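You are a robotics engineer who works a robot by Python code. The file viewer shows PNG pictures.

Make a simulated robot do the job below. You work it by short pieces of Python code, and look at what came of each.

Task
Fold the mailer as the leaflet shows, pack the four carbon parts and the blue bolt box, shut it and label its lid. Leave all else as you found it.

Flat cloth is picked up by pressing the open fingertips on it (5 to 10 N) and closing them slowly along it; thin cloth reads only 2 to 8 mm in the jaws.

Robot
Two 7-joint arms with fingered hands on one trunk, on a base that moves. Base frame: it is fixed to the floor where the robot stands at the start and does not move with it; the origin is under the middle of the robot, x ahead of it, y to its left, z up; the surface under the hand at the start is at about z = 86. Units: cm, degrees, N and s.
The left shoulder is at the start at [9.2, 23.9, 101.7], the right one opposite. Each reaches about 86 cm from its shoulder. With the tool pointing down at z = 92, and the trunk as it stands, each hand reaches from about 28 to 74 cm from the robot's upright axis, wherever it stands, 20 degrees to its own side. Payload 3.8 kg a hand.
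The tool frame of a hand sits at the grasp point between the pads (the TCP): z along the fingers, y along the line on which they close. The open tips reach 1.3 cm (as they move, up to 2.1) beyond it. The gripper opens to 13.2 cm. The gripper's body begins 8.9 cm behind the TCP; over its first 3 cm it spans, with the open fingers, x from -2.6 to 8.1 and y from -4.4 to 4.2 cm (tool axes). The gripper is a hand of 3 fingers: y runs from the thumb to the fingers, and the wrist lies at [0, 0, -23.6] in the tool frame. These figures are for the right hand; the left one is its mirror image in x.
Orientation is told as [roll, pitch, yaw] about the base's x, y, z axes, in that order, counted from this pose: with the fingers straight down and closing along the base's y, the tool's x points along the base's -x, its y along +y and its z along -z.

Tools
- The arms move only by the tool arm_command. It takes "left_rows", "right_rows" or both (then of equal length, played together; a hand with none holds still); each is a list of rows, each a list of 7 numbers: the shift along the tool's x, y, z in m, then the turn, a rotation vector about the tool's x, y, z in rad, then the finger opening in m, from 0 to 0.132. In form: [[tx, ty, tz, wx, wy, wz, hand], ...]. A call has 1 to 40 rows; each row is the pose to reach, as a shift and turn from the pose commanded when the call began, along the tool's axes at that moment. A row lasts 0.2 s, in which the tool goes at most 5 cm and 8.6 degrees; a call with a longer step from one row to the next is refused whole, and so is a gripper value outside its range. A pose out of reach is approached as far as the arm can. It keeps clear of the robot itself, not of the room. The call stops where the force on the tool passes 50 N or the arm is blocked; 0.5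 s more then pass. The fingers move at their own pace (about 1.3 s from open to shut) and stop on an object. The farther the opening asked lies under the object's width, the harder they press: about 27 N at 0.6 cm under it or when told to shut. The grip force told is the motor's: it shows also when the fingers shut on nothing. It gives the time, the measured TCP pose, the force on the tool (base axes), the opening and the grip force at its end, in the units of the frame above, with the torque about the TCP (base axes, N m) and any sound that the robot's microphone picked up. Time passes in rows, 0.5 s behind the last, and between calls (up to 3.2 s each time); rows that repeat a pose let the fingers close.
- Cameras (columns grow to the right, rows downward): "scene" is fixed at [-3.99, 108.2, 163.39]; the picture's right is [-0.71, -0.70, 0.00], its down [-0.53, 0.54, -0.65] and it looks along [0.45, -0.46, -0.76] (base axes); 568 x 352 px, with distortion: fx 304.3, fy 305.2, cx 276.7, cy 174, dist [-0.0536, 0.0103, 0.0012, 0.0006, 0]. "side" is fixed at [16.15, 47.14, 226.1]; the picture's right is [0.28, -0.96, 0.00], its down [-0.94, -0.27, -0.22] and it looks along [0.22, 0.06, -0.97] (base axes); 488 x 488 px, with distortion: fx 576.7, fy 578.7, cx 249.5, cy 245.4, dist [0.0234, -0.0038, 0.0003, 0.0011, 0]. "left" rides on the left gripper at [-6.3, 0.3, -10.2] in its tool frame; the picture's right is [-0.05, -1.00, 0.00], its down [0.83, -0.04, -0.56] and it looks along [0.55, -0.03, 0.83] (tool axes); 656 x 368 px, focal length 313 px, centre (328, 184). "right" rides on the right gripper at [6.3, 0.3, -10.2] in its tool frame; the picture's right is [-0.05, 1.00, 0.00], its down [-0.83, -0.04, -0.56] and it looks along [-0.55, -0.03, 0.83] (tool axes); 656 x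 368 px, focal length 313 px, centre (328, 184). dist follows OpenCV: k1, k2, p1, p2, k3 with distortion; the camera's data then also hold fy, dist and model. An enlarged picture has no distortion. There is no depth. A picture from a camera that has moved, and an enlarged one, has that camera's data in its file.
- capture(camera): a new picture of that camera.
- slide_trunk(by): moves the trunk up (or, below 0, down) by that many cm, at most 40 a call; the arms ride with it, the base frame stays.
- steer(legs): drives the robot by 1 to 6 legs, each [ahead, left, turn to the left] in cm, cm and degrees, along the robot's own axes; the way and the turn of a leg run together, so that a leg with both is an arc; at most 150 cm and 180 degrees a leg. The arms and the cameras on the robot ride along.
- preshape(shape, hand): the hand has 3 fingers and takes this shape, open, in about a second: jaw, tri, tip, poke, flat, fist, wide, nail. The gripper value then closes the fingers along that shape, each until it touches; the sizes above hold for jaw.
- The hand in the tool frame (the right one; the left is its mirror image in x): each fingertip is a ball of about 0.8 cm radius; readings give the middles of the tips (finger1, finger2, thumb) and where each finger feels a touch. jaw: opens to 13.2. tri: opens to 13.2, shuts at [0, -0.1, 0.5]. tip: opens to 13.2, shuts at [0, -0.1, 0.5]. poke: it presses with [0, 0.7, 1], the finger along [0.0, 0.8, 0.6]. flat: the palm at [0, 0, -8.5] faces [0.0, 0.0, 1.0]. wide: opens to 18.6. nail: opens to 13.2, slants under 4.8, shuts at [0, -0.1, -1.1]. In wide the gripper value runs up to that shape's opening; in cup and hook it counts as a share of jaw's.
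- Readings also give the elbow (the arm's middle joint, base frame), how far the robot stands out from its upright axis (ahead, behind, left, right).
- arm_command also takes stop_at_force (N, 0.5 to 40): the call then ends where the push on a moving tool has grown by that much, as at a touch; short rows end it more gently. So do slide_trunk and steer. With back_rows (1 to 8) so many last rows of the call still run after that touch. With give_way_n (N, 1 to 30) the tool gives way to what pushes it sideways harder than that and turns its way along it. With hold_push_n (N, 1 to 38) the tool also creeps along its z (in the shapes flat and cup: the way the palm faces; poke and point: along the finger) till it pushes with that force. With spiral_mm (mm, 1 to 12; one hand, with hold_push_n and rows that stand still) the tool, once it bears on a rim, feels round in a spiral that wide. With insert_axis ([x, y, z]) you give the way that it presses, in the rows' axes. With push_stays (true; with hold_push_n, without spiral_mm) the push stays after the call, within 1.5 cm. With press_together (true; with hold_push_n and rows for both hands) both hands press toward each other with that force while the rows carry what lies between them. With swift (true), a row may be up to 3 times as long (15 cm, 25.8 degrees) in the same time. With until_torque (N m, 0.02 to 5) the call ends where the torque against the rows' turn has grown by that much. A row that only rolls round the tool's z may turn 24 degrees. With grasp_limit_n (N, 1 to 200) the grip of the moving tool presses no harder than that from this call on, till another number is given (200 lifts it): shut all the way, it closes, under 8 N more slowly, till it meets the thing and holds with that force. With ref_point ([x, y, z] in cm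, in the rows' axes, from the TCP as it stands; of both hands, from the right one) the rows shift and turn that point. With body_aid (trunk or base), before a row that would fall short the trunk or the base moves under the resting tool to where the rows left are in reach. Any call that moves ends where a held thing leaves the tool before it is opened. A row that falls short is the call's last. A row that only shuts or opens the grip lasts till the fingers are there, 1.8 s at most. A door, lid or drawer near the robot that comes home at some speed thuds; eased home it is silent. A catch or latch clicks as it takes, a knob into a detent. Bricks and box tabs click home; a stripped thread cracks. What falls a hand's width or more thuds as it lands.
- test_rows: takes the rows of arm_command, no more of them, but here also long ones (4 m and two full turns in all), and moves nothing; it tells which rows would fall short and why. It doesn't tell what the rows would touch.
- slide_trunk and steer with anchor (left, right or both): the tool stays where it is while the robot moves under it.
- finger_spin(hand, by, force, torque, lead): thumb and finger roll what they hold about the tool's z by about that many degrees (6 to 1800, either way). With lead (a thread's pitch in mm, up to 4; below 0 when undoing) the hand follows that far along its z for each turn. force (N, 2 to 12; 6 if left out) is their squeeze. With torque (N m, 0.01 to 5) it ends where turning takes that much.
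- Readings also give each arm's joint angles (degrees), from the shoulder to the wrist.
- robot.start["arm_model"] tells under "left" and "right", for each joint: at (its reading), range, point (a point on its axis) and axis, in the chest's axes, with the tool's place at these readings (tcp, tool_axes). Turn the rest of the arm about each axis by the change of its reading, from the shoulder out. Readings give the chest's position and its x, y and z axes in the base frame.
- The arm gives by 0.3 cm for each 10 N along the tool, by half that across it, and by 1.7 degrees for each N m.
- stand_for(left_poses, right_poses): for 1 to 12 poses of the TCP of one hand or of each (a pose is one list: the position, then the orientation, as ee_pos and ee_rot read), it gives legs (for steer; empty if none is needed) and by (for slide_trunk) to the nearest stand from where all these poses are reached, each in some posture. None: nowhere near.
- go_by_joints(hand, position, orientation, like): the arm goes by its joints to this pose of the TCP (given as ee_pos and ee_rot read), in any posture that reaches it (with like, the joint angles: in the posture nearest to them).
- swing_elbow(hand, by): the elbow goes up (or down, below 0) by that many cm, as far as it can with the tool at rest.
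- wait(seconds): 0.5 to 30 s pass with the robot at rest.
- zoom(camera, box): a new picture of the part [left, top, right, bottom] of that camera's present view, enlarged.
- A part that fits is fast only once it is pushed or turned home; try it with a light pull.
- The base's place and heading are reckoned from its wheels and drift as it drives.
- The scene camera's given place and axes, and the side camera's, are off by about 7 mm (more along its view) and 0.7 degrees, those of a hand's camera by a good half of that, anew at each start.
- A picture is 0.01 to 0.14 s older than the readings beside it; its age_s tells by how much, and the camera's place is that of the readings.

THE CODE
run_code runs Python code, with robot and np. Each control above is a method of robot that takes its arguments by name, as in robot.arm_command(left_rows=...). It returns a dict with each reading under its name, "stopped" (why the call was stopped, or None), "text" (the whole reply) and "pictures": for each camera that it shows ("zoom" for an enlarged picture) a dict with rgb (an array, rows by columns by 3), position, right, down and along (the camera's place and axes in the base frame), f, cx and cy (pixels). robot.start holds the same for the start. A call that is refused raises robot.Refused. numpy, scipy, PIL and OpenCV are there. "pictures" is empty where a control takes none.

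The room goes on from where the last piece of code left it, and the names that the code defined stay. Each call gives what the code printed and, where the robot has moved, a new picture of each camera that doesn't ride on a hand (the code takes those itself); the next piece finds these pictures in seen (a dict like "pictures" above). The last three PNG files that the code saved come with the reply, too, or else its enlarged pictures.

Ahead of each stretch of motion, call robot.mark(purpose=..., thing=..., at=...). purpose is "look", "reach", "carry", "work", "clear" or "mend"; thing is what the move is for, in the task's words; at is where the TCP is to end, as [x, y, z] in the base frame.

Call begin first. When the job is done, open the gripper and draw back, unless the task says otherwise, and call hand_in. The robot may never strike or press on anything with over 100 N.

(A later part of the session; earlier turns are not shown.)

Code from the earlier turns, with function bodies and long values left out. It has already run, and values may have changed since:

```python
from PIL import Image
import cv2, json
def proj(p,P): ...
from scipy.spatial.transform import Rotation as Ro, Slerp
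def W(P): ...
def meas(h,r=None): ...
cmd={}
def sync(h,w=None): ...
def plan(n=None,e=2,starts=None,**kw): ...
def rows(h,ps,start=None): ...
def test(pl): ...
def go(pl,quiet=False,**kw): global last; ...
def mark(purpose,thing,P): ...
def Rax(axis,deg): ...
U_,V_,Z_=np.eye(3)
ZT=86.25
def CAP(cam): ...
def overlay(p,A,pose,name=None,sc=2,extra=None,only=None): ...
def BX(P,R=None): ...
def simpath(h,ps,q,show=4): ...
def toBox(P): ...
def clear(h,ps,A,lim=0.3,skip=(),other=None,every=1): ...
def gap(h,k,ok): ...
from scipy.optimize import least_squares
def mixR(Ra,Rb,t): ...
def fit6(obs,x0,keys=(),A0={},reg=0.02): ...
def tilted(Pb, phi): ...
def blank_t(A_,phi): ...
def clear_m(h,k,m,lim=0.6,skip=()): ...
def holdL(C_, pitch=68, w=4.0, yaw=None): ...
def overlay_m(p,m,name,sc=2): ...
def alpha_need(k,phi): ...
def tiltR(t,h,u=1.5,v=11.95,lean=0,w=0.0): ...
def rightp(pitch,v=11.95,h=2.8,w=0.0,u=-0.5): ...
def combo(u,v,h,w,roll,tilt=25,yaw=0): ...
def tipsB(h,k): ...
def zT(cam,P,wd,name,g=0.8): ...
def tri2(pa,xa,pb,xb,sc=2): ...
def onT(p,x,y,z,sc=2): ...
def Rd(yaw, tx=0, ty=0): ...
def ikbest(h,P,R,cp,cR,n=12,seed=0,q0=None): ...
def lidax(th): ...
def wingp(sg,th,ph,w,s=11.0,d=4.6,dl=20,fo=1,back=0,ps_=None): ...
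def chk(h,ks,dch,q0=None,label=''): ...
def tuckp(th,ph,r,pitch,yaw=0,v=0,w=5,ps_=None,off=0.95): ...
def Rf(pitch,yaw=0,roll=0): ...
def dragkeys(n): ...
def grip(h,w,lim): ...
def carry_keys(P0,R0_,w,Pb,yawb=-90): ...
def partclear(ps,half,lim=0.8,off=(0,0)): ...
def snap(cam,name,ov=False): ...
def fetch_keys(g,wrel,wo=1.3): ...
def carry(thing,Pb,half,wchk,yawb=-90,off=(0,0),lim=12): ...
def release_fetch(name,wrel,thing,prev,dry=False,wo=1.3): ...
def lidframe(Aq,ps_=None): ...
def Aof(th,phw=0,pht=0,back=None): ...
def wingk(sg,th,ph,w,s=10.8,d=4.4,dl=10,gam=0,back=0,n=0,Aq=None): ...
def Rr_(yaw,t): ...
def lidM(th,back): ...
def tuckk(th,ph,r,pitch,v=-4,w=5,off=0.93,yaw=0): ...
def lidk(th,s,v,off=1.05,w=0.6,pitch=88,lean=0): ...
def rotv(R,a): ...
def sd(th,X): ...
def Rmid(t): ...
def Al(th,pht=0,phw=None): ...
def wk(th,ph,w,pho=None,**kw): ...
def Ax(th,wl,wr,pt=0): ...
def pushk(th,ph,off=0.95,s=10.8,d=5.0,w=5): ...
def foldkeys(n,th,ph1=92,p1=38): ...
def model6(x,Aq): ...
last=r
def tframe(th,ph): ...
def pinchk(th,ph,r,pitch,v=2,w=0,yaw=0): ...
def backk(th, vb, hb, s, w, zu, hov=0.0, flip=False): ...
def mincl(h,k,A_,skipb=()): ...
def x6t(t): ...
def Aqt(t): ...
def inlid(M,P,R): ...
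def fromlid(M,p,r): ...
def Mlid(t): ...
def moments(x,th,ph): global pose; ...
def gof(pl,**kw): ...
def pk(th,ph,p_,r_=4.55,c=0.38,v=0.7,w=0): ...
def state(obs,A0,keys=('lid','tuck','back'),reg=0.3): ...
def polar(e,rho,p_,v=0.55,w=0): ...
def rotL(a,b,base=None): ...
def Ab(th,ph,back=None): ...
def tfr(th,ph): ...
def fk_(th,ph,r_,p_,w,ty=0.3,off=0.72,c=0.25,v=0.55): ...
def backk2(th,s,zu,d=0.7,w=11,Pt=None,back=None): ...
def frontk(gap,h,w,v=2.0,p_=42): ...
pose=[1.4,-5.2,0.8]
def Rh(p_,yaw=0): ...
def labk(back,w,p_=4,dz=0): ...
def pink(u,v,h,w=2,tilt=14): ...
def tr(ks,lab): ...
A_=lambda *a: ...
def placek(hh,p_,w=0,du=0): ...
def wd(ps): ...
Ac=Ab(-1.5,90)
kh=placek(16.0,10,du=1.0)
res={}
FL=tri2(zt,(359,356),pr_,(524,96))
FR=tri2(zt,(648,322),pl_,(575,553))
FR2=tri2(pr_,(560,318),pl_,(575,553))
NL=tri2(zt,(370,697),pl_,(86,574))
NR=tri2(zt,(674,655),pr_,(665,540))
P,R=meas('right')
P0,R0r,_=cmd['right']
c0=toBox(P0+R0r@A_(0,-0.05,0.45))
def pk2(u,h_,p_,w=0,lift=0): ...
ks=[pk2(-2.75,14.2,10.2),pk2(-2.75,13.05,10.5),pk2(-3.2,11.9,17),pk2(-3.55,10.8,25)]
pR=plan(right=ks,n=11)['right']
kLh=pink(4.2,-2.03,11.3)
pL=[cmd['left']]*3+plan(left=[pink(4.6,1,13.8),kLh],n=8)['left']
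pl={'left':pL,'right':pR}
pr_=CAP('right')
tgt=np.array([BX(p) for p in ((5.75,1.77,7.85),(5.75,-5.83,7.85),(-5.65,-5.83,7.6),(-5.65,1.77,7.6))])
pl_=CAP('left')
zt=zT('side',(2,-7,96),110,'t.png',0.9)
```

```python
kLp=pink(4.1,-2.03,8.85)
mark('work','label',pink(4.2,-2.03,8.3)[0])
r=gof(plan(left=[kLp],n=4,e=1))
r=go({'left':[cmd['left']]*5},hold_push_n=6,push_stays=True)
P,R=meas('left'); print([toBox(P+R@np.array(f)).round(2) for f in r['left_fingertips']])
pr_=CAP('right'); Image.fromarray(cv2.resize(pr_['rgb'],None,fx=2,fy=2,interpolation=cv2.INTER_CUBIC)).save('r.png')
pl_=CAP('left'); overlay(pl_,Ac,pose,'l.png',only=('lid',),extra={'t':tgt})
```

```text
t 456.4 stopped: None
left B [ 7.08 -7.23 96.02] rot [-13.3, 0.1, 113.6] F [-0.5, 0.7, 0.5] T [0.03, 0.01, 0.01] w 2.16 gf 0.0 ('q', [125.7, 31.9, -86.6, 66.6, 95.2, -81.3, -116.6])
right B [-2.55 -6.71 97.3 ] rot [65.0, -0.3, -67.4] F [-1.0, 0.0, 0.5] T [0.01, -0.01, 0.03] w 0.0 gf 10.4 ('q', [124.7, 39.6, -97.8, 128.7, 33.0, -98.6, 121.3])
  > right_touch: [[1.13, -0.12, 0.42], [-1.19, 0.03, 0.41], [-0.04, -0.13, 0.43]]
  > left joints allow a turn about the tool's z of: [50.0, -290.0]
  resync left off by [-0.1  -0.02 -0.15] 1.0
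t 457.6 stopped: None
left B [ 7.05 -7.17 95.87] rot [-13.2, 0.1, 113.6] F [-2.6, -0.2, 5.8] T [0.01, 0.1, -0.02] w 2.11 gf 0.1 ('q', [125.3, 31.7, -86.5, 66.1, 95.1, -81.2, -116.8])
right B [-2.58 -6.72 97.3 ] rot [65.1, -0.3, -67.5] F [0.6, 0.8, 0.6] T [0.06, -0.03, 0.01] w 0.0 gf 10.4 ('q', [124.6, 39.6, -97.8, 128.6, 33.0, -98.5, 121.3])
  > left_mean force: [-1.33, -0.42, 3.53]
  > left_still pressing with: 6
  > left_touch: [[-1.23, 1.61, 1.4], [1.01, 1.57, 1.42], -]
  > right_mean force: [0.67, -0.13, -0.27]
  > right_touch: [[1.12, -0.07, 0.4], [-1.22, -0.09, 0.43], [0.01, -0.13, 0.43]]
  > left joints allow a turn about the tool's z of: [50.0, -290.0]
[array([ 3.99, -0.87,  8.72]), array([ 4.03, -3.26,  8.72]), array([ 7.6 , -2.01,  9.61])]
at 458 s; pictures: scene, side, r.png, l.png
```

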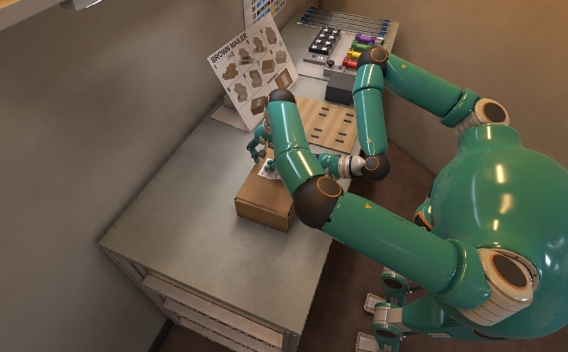

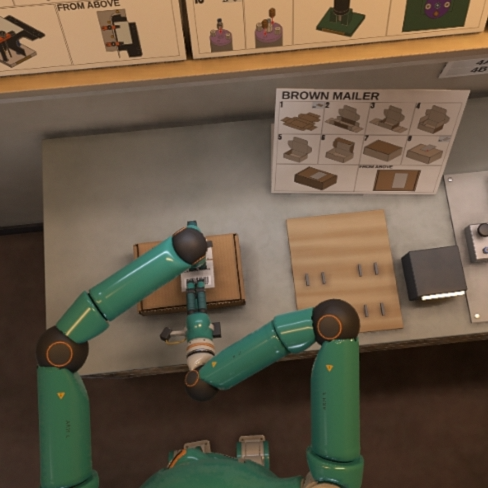

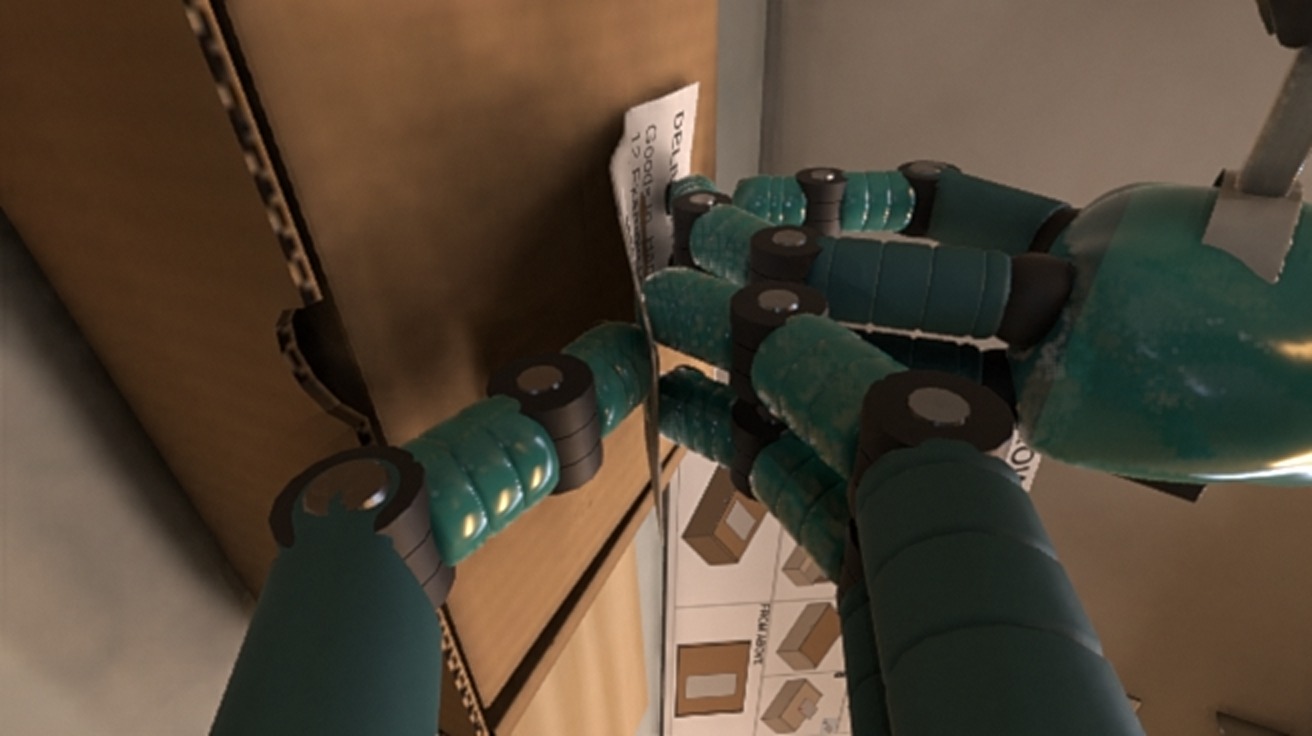

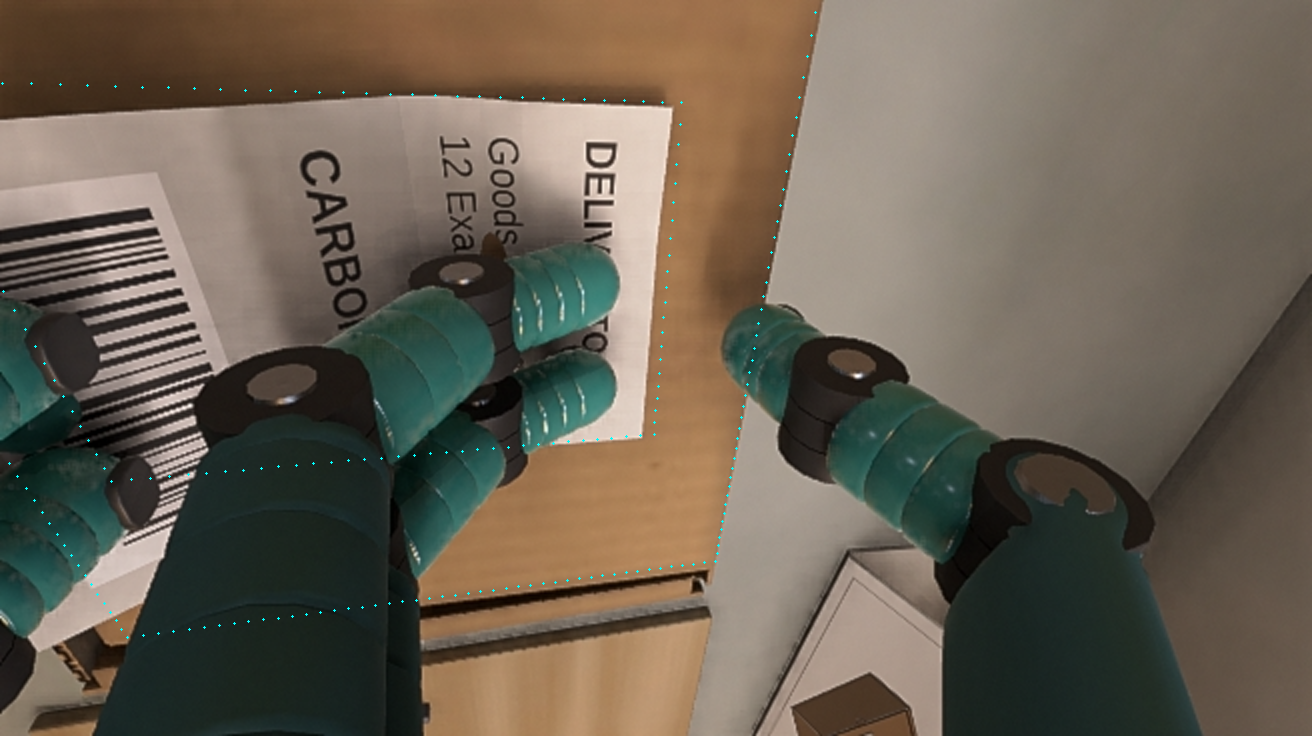

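```python
P0,R0r,_=cmd['right']
k0=[P0+0.55*R0r[:,1],R0r,1.4]
k1=[k0[0]+A_(-3.2,0,0.3),R0r,1.6]; k2=[k0[0]+A_(-5.8,-2.5,3.5),Rh(36,0),3]; k3=[A_(-6,-25,106),Rh(55,0),5]
ps=[[P0+0.3*R0r[:,1],R0r,0.8],k0]+plan(right=[k1,k2,k3],starts={'right':k0},step=3.5,e=3)['right']
clear('right',ps,Ac,lim=0.7,other=cmd['left']); print(wd(ps)); r=test({'right':ps})
mark('clear','label',k3[0])
r=gof({'right':ps})
pl_=CAP('left'); overlay(pl_,Ac,pose,'l.png',only=('lid',),extra={'t':tgt})
zt=zT('side',(2,-7,96),110,'t.png',0.9); overlay(zt,None,pose,'t.png',extra={'t':tgt})
zs=zT('scene',(2,-7,95),80,'s.png')
```

```text
right 0 [-3.8 -1.4 11.3] ['hand f1tip/f1pip 1.2']
right 1 [-3.7 -1.4 11.5] ['hand f1tip/f1pip 0.9']
28.8818881323512
13 rows: every row is in reach
right fingertips at the last pose, as now bent (base frame): [[37.3, 47.4, 105.9], [38.2, 45.2, 105.9], [36.8, 45.9, 105.4]]
t 460.8 stopped: None
left B [ 7.09 -7.18 95.91] rot [-13.2, 0.1, 113.5] F [-1.5, -0.8, 6.2] T [-0.03, 0.09, -0.02] w 2.11 gf 0.0 ('q', [125.7, 31.7, -87.2, 66.0, 95.6, -80.7, -116.9])
right B [ -6.07 -25.11 106.04] rot [35.0, 0.0, -67.6] F [0.3, 0.0, 0.3] T [-0.01, 0.01, 0.0] w 5.04 gf 0.1 ('q', [127.4, 84.2, -76.1, 131.4, 83.4, -82.4, 77.3])
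  > left_still pressing with: 6
  > left_touch: [[-1.17, 1.64, 1.4], [1.11, 1.65, 1.34], -]
  > right_touch: [-, -, [0.01, -2.66, 0.51]]
  > right joints allow a turn about the tool's z of: [90.0, -250.0]
at 461 s; pictures: scene, side, l.png, t.png, s.png
```

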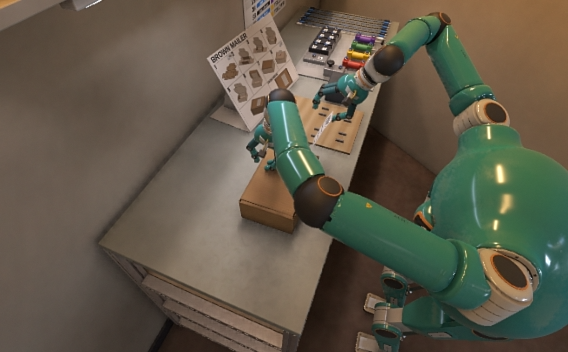

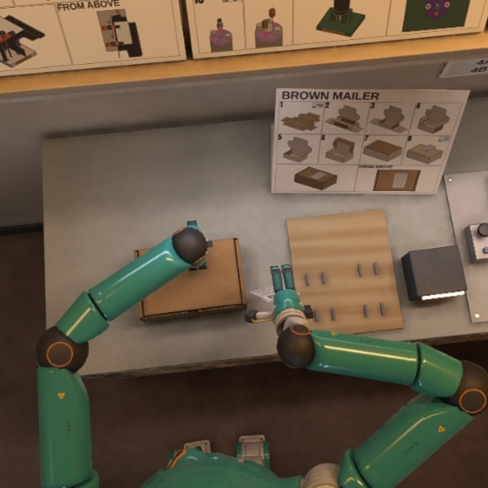

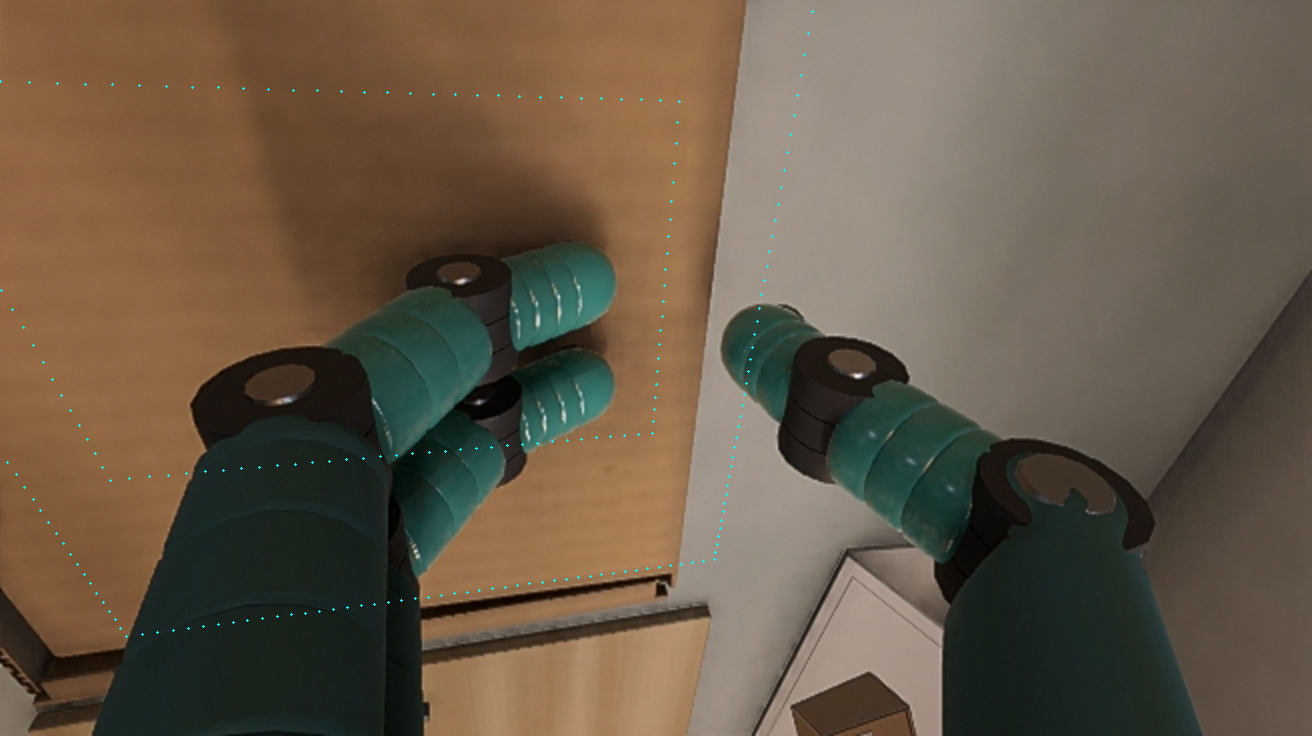

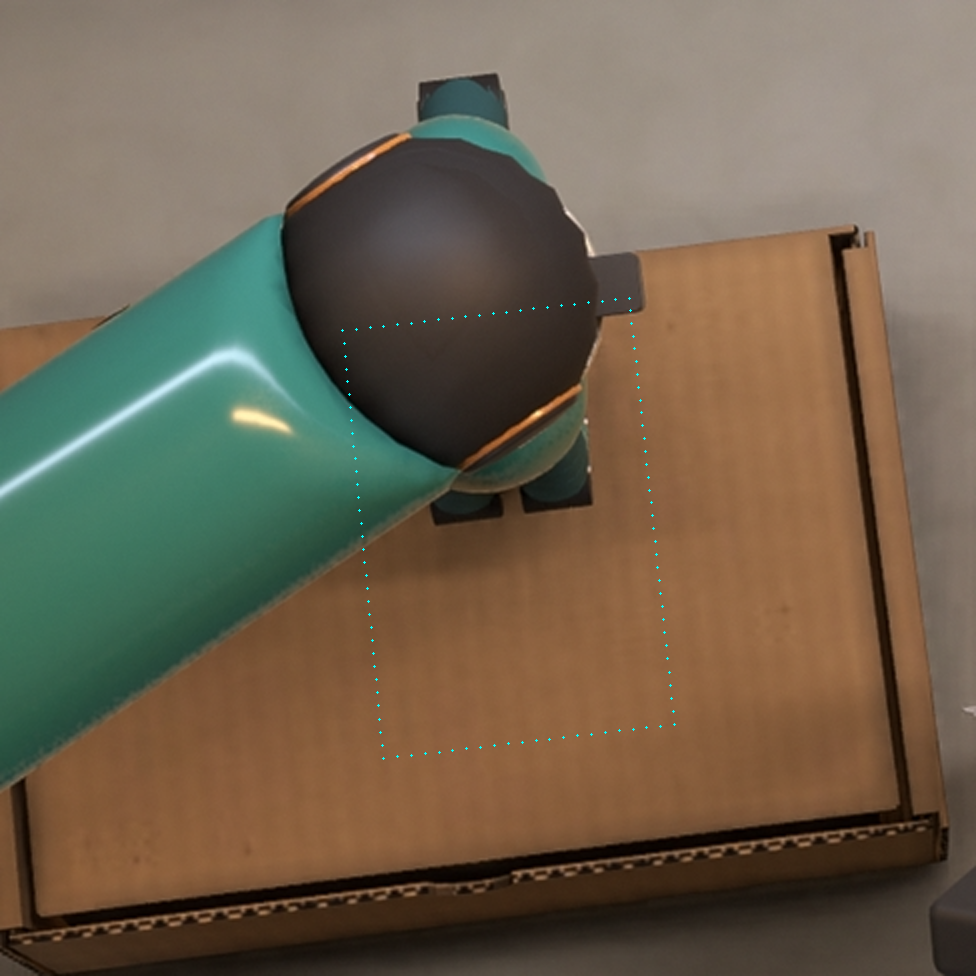

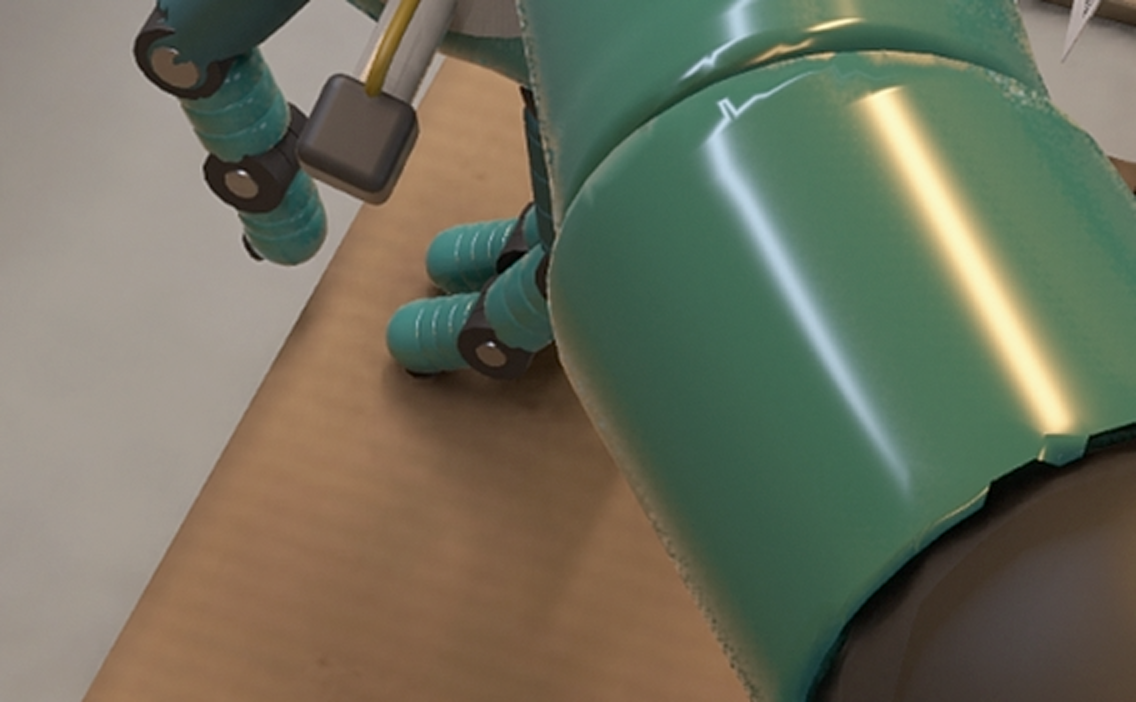

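```python
pr_=CAP('right'); Image.fromarray(cv2.resize(pr_['rgb'],None,fx=2,fy=2,interpolation=cv2.INTER_CUBIC)).save('r.png')
zt=zT('side',(-7,-23,100),90,'t.png',0.9)
zs=zT('scene',(-7,-23,100),80,'s.png',0.9)
print(last['text'])
```

```text
t: 460.8
left_ee_pos: [42.46, 67.56, 95.91]
left_ee_rot: [-13.2, 0.1, 113.5]
left_force: [-1.5, -0.8, 6.2]
left_still pressing with: 6
left_torque: [-0.03, 0.09, -0.02]
left_gripper_width: 2.11
left_gripper_force: 0.0
left_shape: wide
left_fingertips: [[-1.22, 1.83, 0.44], [1.19, 1.77, 0.51], [-0.02, -1.92, 0.46]]
left_touch: [[-1.17, 1.64, 1.4], [1.11, 1.65, 1.34], -]
left_joint angles: [125.7, 31.7, -87.2, 66.0, 95.6, -80.7, -116.9]
left_elbow: [12.52, 81.37, 119.49]
right_ee_pos: [37.07, 45.99, 106.04]
right_ee_rot: [35.0, 0.0, -67.6]
right_force: [0.3, 0.0, 0.3]
right_torque: [-0.01, 0.01, 0.0]
right_gripper_width: 5.04
right_gripper_force: 0.1
right_shape: wide
right_fingertips: [[1.15, 3.26, 0.52], [-1.19, 3.27, 0.48], [0.0, -3.4, 0.4]]
right_touch: [-, -, [0.01, -2.66, 0.51]]
right_joint angles: [127.4, 84.2, -76.1, 131.4, 83.4, -82.4, 77.3]
right_elbow: [26.07, 11.09, 123.38]
right joints allow a turn about the tool's z of: [90.0, -250.0]
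trunk travel left (down, up): [-40.2, 7.9]
robot x, y, heading: [-15.48, 45.87, 21.6]
stands out: [67.2, 28.0, 30.8, 54.4]
chest position: [-12.73, 47.15, 110.41]
chest axes: [[0.8527, 0.3401, -0.3966], [-0.3705, 0.9288, 0.0], [0.3684, 0.1469, 0.918]]
at 461 s; pictures: r.png, t.png, s.png
```

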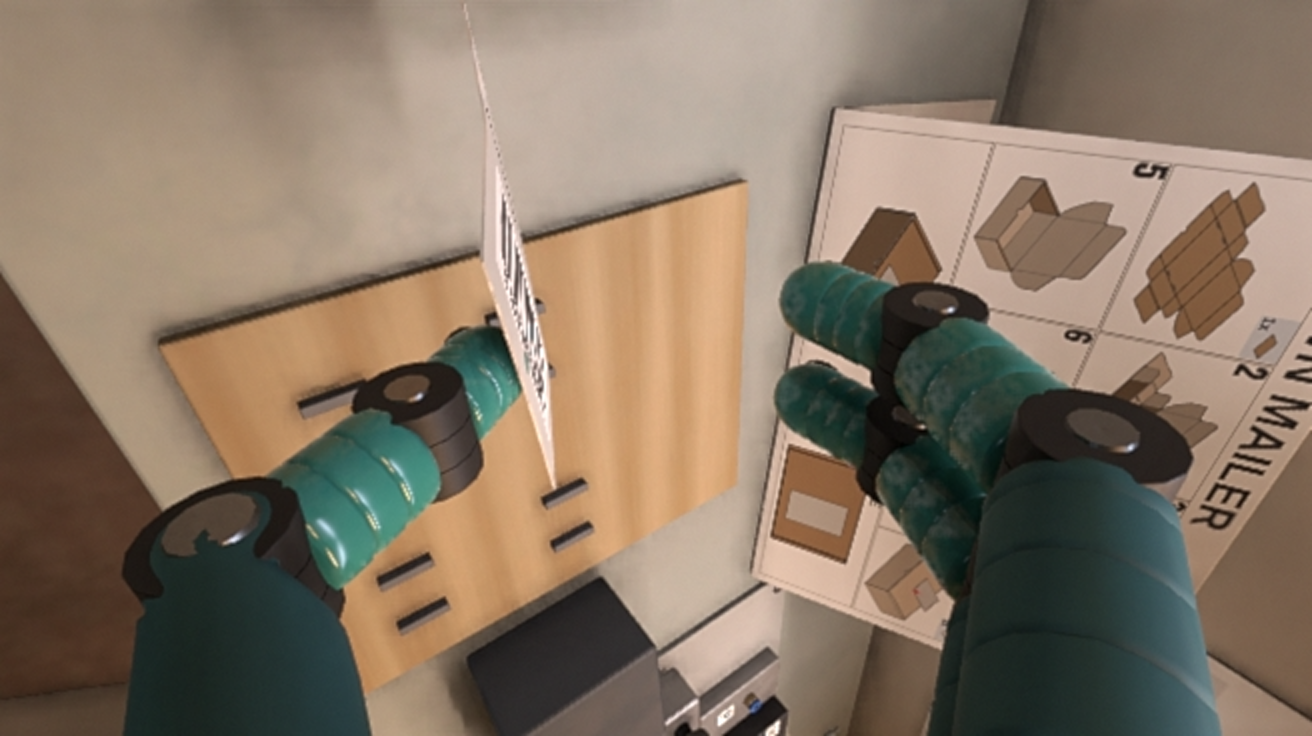

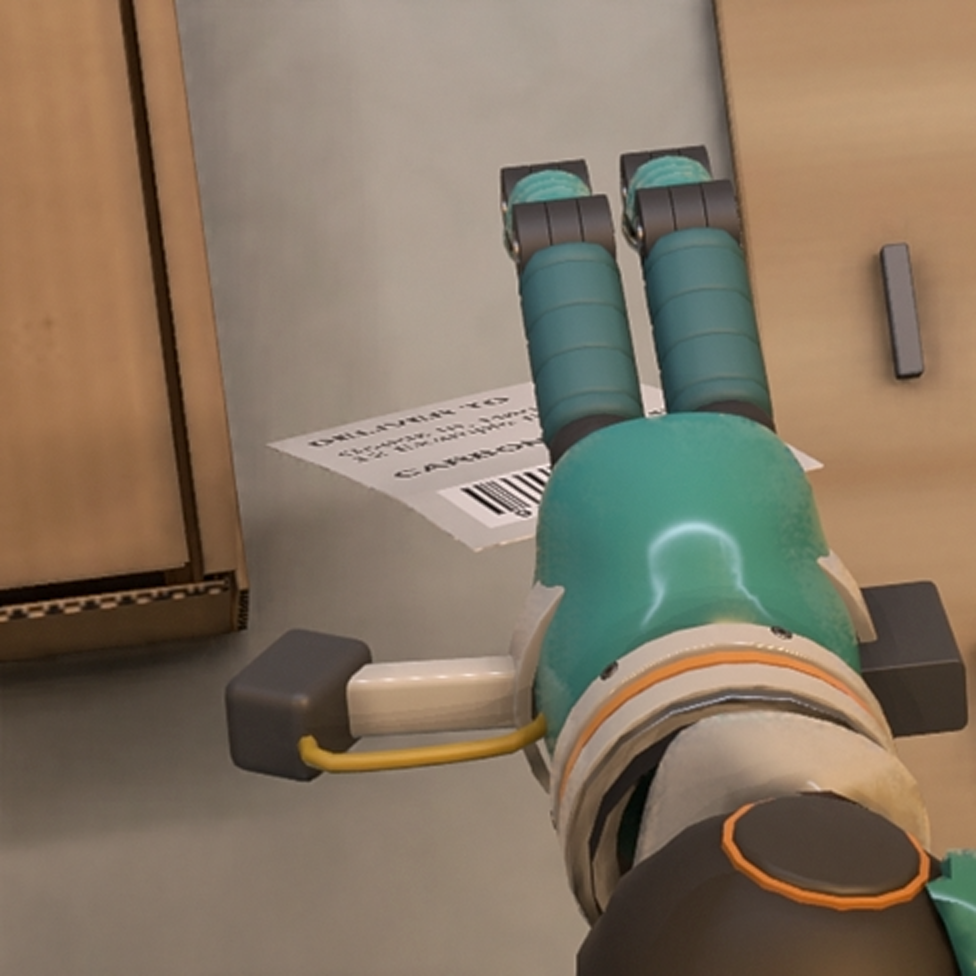

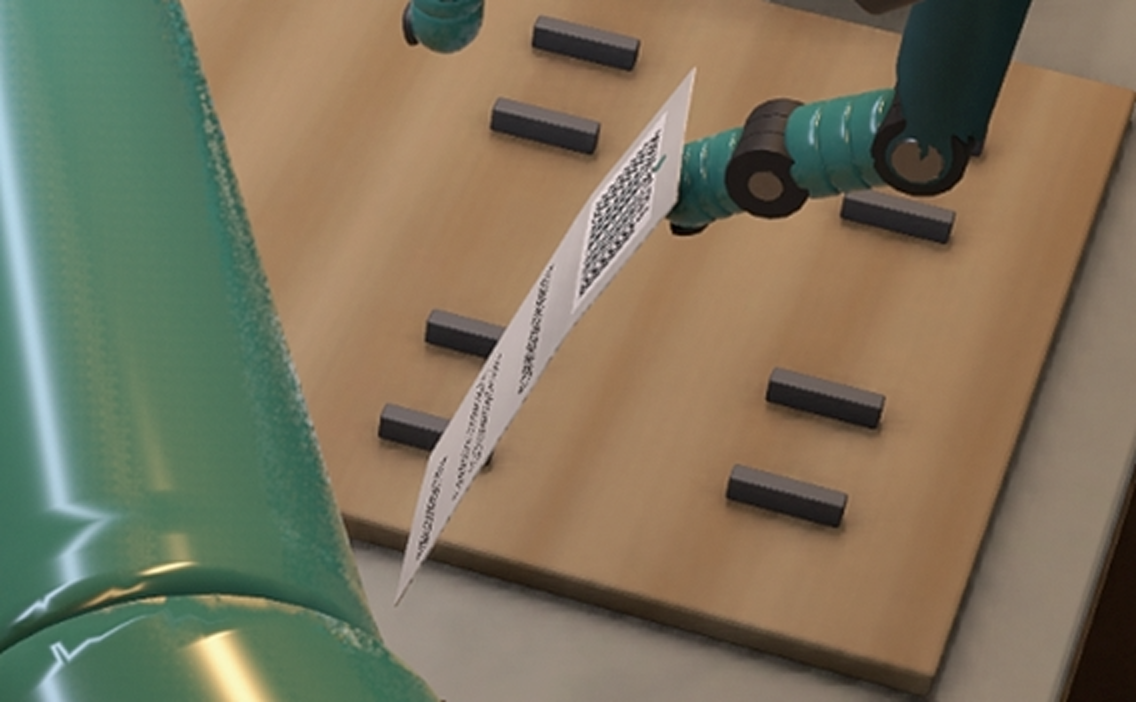

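```python
P,R=meas('right')
NL=tri2(zt,(474,550),pr_,(483,258)); NR=tri2(zt,(823,465),pr_,(556,487)); FL=tri2(zt,(267,445),pr_,(464,3)); NR2=tri2(zs,(695,67),pr_,(556,487)); FL2=tri2(zs,(396,606),pr_,(464,3)); FL3=tri2(zs,(396,606),zt,(267,445))
for n_,c in zip(('NL','NR','NR2','FL','FL2','FL3'),(NL,NR,NR2,FL,FL2,FL3)): print(n_,c,'tool',(R.T@(c[0]-P)).round(2))
wv=R.T@(NL[0]-NR[0]); print('width',np.linalg.norm(wv),(wv/np.linalg.norm(wv)).round(3)); lv=R.T@(FL[0]-NL[0]); print('len',np.linalg.norm(lv),(lv/np.linalg.norm(lv)).round(3))
zb=zT('side',(0,-5,94),160,'t.png',0.9)
```

```text
NL (array([ -8.66, -22.26, 105.  ]), np.float64(0.01)) tool [ 2.85 -2.71 -0.63]
NR (array([ -7.48, -29.37, 103.37]), np.float64(0.01)) tool [-4.26 -2.7   1.37]
NR2 (array([ -7.69, -28.8 , 103.97]), np.float64(0.03)) tool [-3.69 -2.52  0.76]
FL (array([ -4.92, -18.82,  96.11]), np.float64(0.45)) tool [ 6.29 -4.74  8.8 ]
FL2 (array([ -4.71, -19.07,  95.22]), np.float64(0.16)) tool [ 6.03 -5.08  9.65]
FL3 (array([ -4.85, -18.61,  95.66]), np.float64(0.06)) tool [ 6.49 -4.94  9.21]
width 7.389276013250553 [ 0.96 -0.   -0.27]
len 10.239790036909936 [ 0.34 -0.2   0.92]
at 461 s; pictures: t.png
```

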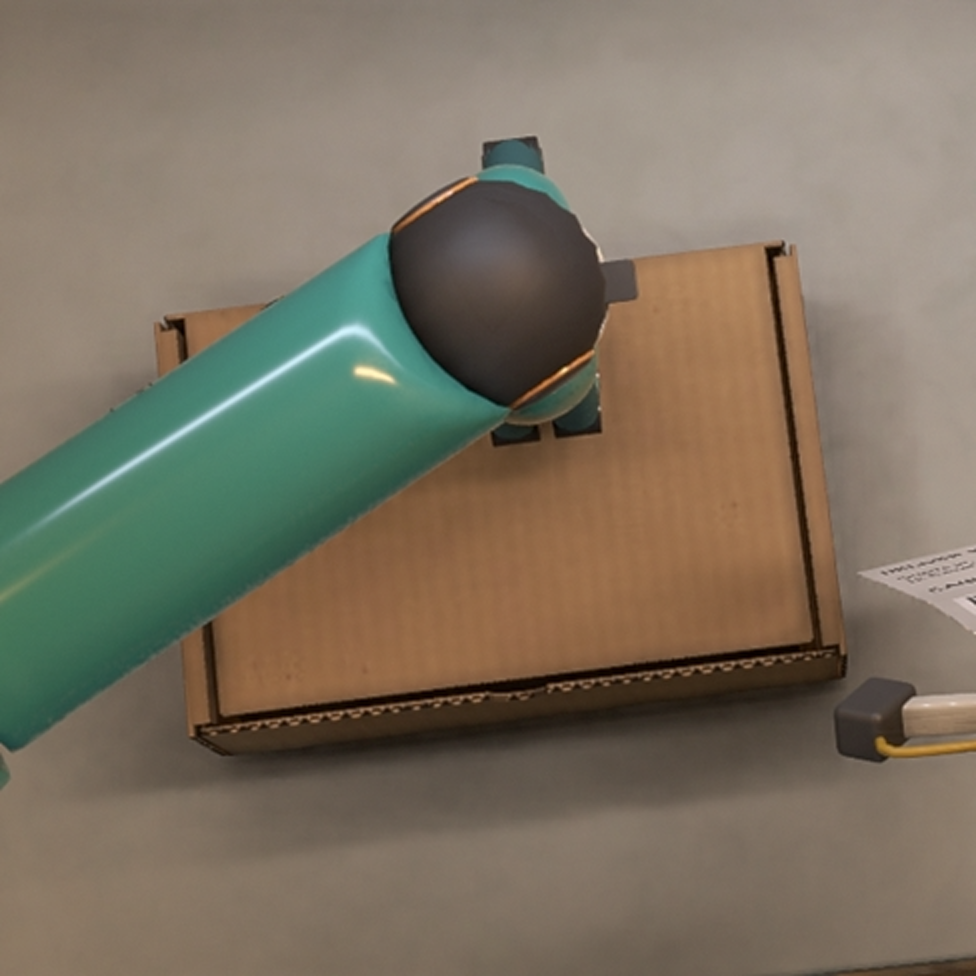

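```python
def labm(x,P=None,R=None):
    Rl=Ro.from_rotvec(x[3:6]).as_matrix(); ew,nn,el=Rl.T[0],Rl.T[1],Rl.T[2]; ew,nn,el=Rl[:,0],Rl[:,1],Rl[:,2]
    c=[np.array(x[:3])]; a=0
    for b in (0,x[6],x[7]):
        a+=np.radians(b); c.append(c[-1]+3.79*(el*np.cos(a)-nn*np.sin(a)))
    pts={n+str(i):c[i]+s*3.78*ew for i in range(4) for n,s in (('L',1),('R',-1))}
    return pts if P is None else {k:P+R@v for k,v in pts.items()}
def fitlab(ob,x0,P,R):
    def f(x):
        m=labm(x,P,R); res=[]
        for p,n,a,b in ob:
            X=W(m[n]); res.append(((proj(p,X)+.5)*2-.5-np.array([a,b]))/(p['f']*2)*np.linalg.norm(X-p['position']))
        return np.r_[np.concatenate(res),(x[6:]-x0[6:])*0.01]
    s=least_squares(f,x0,loss='soft_l1',f_scale=0.2); print(s.x.round(2),np.linalg.norm(s.fun[:2*len(ob)].reshape(-1,2),axis=1).round(2)); return s.x
ob=[(pr_,'L0',483,258),(pr_,'R0',556,487),(pr_,'L3',464,3),(zt,'L3',267,445),(zt,'L0',474,550),(zt,'R0',823,465),(zs,'R0',695,67),(zs,'L3',396,606),(zs,'R3',430,457)]
xl=fitlab(ob,np.array([-0.5,-2.6,-0.5,0,0.3,0,6,2.]),P,R); Rl=Ro.from_rotvec(xl[3:6]).as_matrix(); print(Rl.round(3)); print('contact in label (w,n,l)',Rl.T@(A_(0.01,-2.66,0.51)-xl[:3]))
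m=labm(xl,P,R); poly={'a':np.array([m[k] for k in ('L0','L1','L2','L3','R3','R2','R1','R0')])}
overlay(zs,None,pose,'s.png',extra=poly); overlay(pr_,None,pose,'r.png',extra=poly)
obs=[(zb,'lid',3,766,244,2),(zb,'lid',0,186,315,2),(zb,'lid',1,222,717,2),(zb,'lid',2,814,642,2),(zb,'front',3,843,676,2),(zb,'front',0,226,755,2),(zb,'front',1,200,738,2),(pl_,'lid',3,672,575,2)]
x,Aq,pose_=state(obs,Ab(-1.5,88,88),keys=('back',),reg=1.0)
```

```text
[-0.7  -2.64  0.19  0.09  0.3   0.    9.03  4.39] [0.09 0.09 0.29 0.29 0.05 0.06 0.09 0.11 0.13]
[[ 0.95  0.01  0.29]
 [ 0.02  1.   -0.09]
 [-0.29  0.09  0.95]]
contact in label (w,n,l) [0.58 0.02 0.51]
pose [ 0.01 -5.4   1.21] about u -0.01 about v -0.03 dz 0.01 {'back': 87.7} res cm [0.15 0.13 0.08 0.05 0.27 0.47 0.14 0.24]
theta -1.2 H [ 8.17 -5.23 93.99] M crease -4.5 M hinge -9.0 Fn -0.3 Ft 0.3
  R tip r -13.86 off -3.49 v -18.48
  R tip r -13.9 off -3.43 v -20.82
  R tip r -10.06 off 2.0 v -19.53
  L tip s,d,v 2.78 -1.13 -0.72 rel hinge [-2.79 -0.78  1.07]
  L tip s,d,v 2.71 -1.07 -3.13 rel hinge [-2.66 -3.18  1.02]
  L tip s,d,v -0.89 -1.89 -1.91 rel hinge [ 0.89 -1.89  1.91]
tuck tip box [-7.29 -0.    0.27]
at 461 s; pictures: s.png, r.png
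```

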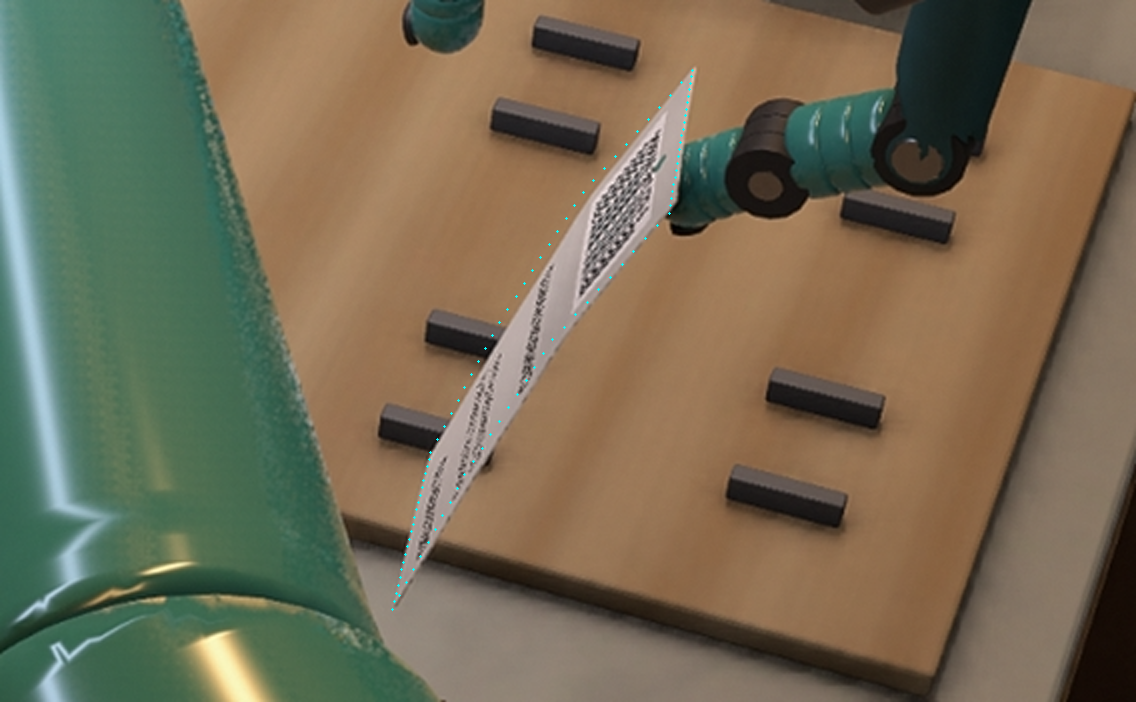

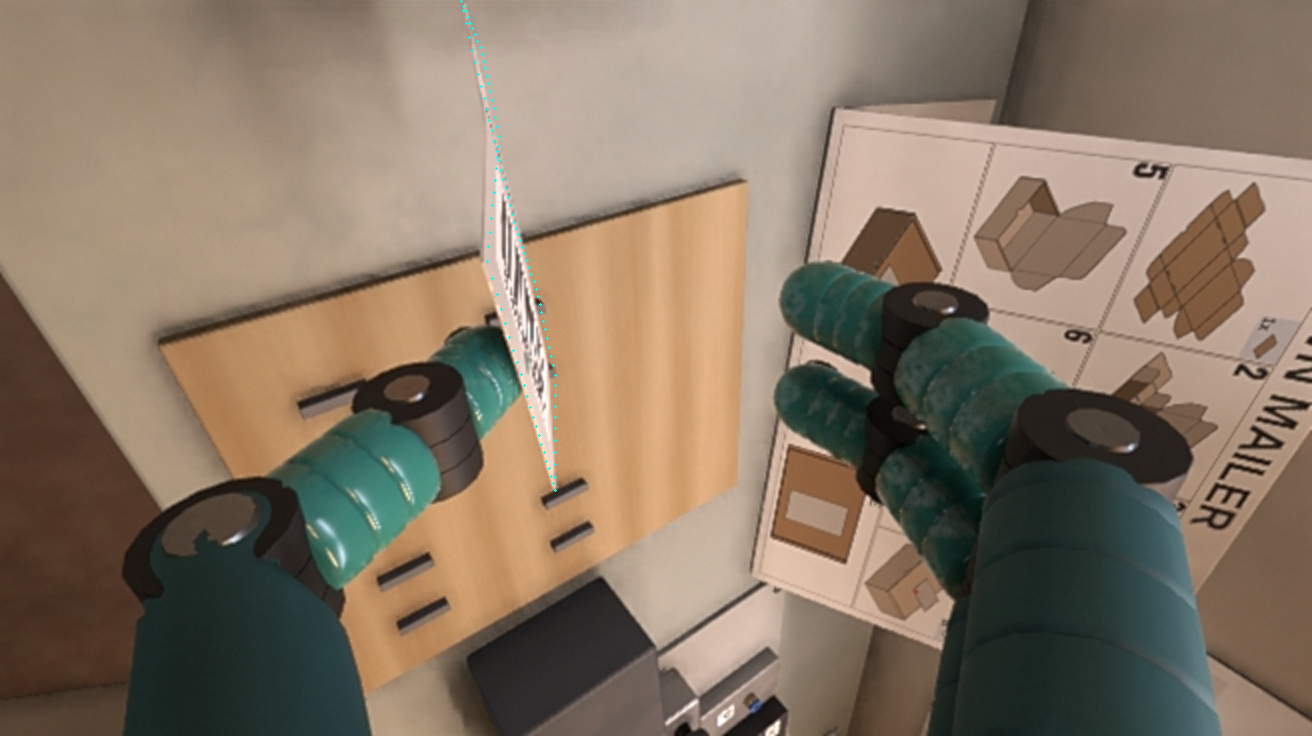

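```python
pose=[0.02,-5.4,1.2]; Ac=Ab(-1.2,90,88)
Rl2=Rax(U_,-5)@Rl   # label frame in the tool once the thumb is at w=2
print(Rl2.round(3))
Ct=A_(0,-1.9+0.74,0.45)
def layk(u,v,h_,sl,yaw=0,w=2):
    s=np.radians(sl); Rd_=Rax(Z_,pose[2]+yaw)@np.c_[V_,(np.sin(s),0,np.cos(s)),(np.cos(s),0,-np.sin(s))]
    R=Rd_@Rl2.T; return [BX((u,v,h_))-R@Ct,R,w]
kh=layk(-3.3,-1.5,15.5,11); print(kh[0],kh[1].round(2))
ks=[[A_(-3.5,-18,107.5),mixR(cmd['right'][1],kh[1],0.3),4],kh]
p2=plan(right=ks,step=3.0,astep=6); p3=plan(right=[layk(-3.4,-1.5,12.6,11),layk(-4.2,-1.5,10.6,21),layk(-8,-1.5,10.8,21)],starts={'right':kh})
r=robot.test_rows(right_rows=rows('right',p2['right']+p3['right'])); print(len(p2['right']),round(wd(p2['right']),1),r['text'].split('\n')[0][:250])
q=simpath('right',p2['right']+p3['right'],np.array(last['right_joint angles']),show=3)
clear('right',p3['right'],Ac,lim=0.9,other=pink(3.8,-2.03,8.7,tilt=10))
```

```text
[[ 0.95  0.01  0.29]
 [-0.01  1.   -0.01]
 [-0.29  0.01  0.95]]
[ -3.46  -6.85 102.97] [[ 0.27  0.18  0.95]
 [ 0.96 -0.   -0.28]
 [-0.05  0.98 -0.18]]
11 32.0 every row is in reach
0 [ -5.6 -24.1 106.3] [124.  82. -72. 131.  81. -85.  79.] 0.0 elbow [-28. -52. 123.]
3 [ -3.5 -17.6 107.5] [133.  66. -82. 131.  67. -91.  98.] 0.0 elbow [-23. -45. 126.]
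6 [ -3.5 -11.7 106.4] [ 141.   46.  -97.  130.   55. -100.  121.] 0.0 elbow [-20. -34. 128.]
9 [ -3.5  -7.3 103.5] [ 146.   25. -111.  122.   52. -107.  140.] 0.0 elbow [-20. -23. 128.]
12 [ -3.6  -6.9 100.1] [ 143.   19. -115.  120.   51. -108.  146.] 0.0 elbow [-19. -20. 126.]
15 [-6.6 -6.9 98.2] [ 144.   21. -111.  123.   59. -104.  144.] 0.0 elbow [-20. -20. 127.]
16 [-7.9 -6.9 98.3] [ 146.   19. -111.  125.   62. -104.  147.] 0.0 elbow [-20. -19. 128.]
right 1 [-3.6 -1.4 13.8] ['hand f1tip/f1pip+ 1.3']
right 2 [-3.9 -1.4 12.3] ['front/thdip+ 0.7', 'hand f1tip/f1pip 0.9']
right 3 [-4.6 -1.4 11.8] ['front/thdip 0.8', 'hand f1tip/f1pip 1.5']
at 461 s; pictures: scene, side
```

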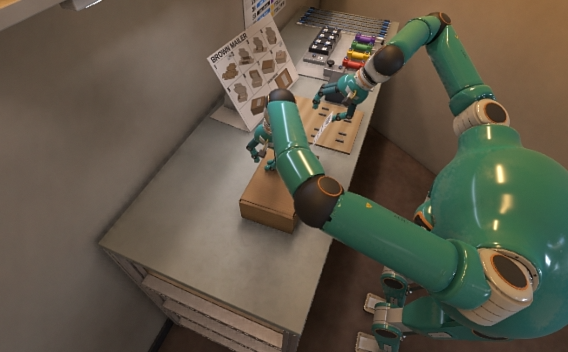

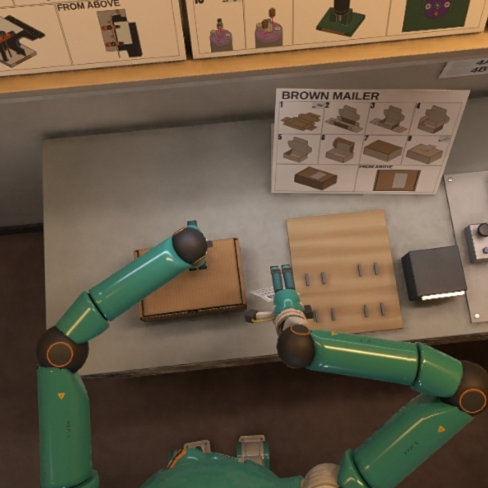

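```python
sync('left',2)
pR=plan(right=ks,n=13,step=3.0,astep=6)['right']
pL=plan(left=[[cmd['left'][0]+A_(0,0.3,2.5),cmd['left'][1],2],pink(4.6,7,15,tilt=12)],n=8)['left']; pL=pL+[pL[-1]]*(len(pR)-len(pL))
print(min(gap('left',a,b)[0] for a,b in zip(pL,pR)),[round(min(v[2] for v in labm(xl,k[0],k[1]).values()),1) for k in pR])
mark('mend','label',layk(-4.2,-1.5,10.6,21)[0])
r=gof({'left':pL,'right':pR})
pr_=CAP('right'); Image.fromarray(cv2.resize(pr_['rgb'],None,fx=2,fy=2,interpolation=cv2.INTER_CUBIC)).save('r.png')
pl_=CAP('left'); overlay(pl_,Ac,pose,'l.png',only=('lid',))
zt=zT('side',(1,-7,98),110,'t.png',0.9)
```

```text
5.07 [np.float64(93.6), np.float64(94.2), np.float64(95.0), np.float64(95.6), np.float64(96.0), np.float64(96.3), np.float64(96.5), np.float64(96.7), np.float64(96.7), np.float64(96.5), np.float64(96.3), np.float64(96.0), np.float64(95.8)]
t 464.1 stopped: None
left B [  6.25   1.66 101.85] rot [-12.1, 0.2, 113.6] F [0.2, -0.5, -0.9] T [0.01, -0.01, 0.02] w 2.17 gf 0.0 ('q', [128.1, 46.9, -84.9, 76.5, 99.2, -85.9, -121.0])
right B [ -3.37  -6.85 102.8 ] rot [80.1, -2.8, -83.5] F [0.2, -0.7, 0.2] T [0.01, 0.0, -0.01] w 1.85 gf 0.0 ('q', [142.5, 23.3, -109.7, 120.5, 49.7, -111.4, 140.1])
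  > right_touch: [-, -, [-0.01, -0.36, 0.03]]
  > left joints allow a turn about the tool's z of: [50.0, -300.0]
  > right joints allow a turn about the tool's z of: [30.0, -330.0]
at 466 s; pictures: scene, side, r.png, l.png, t.png
```

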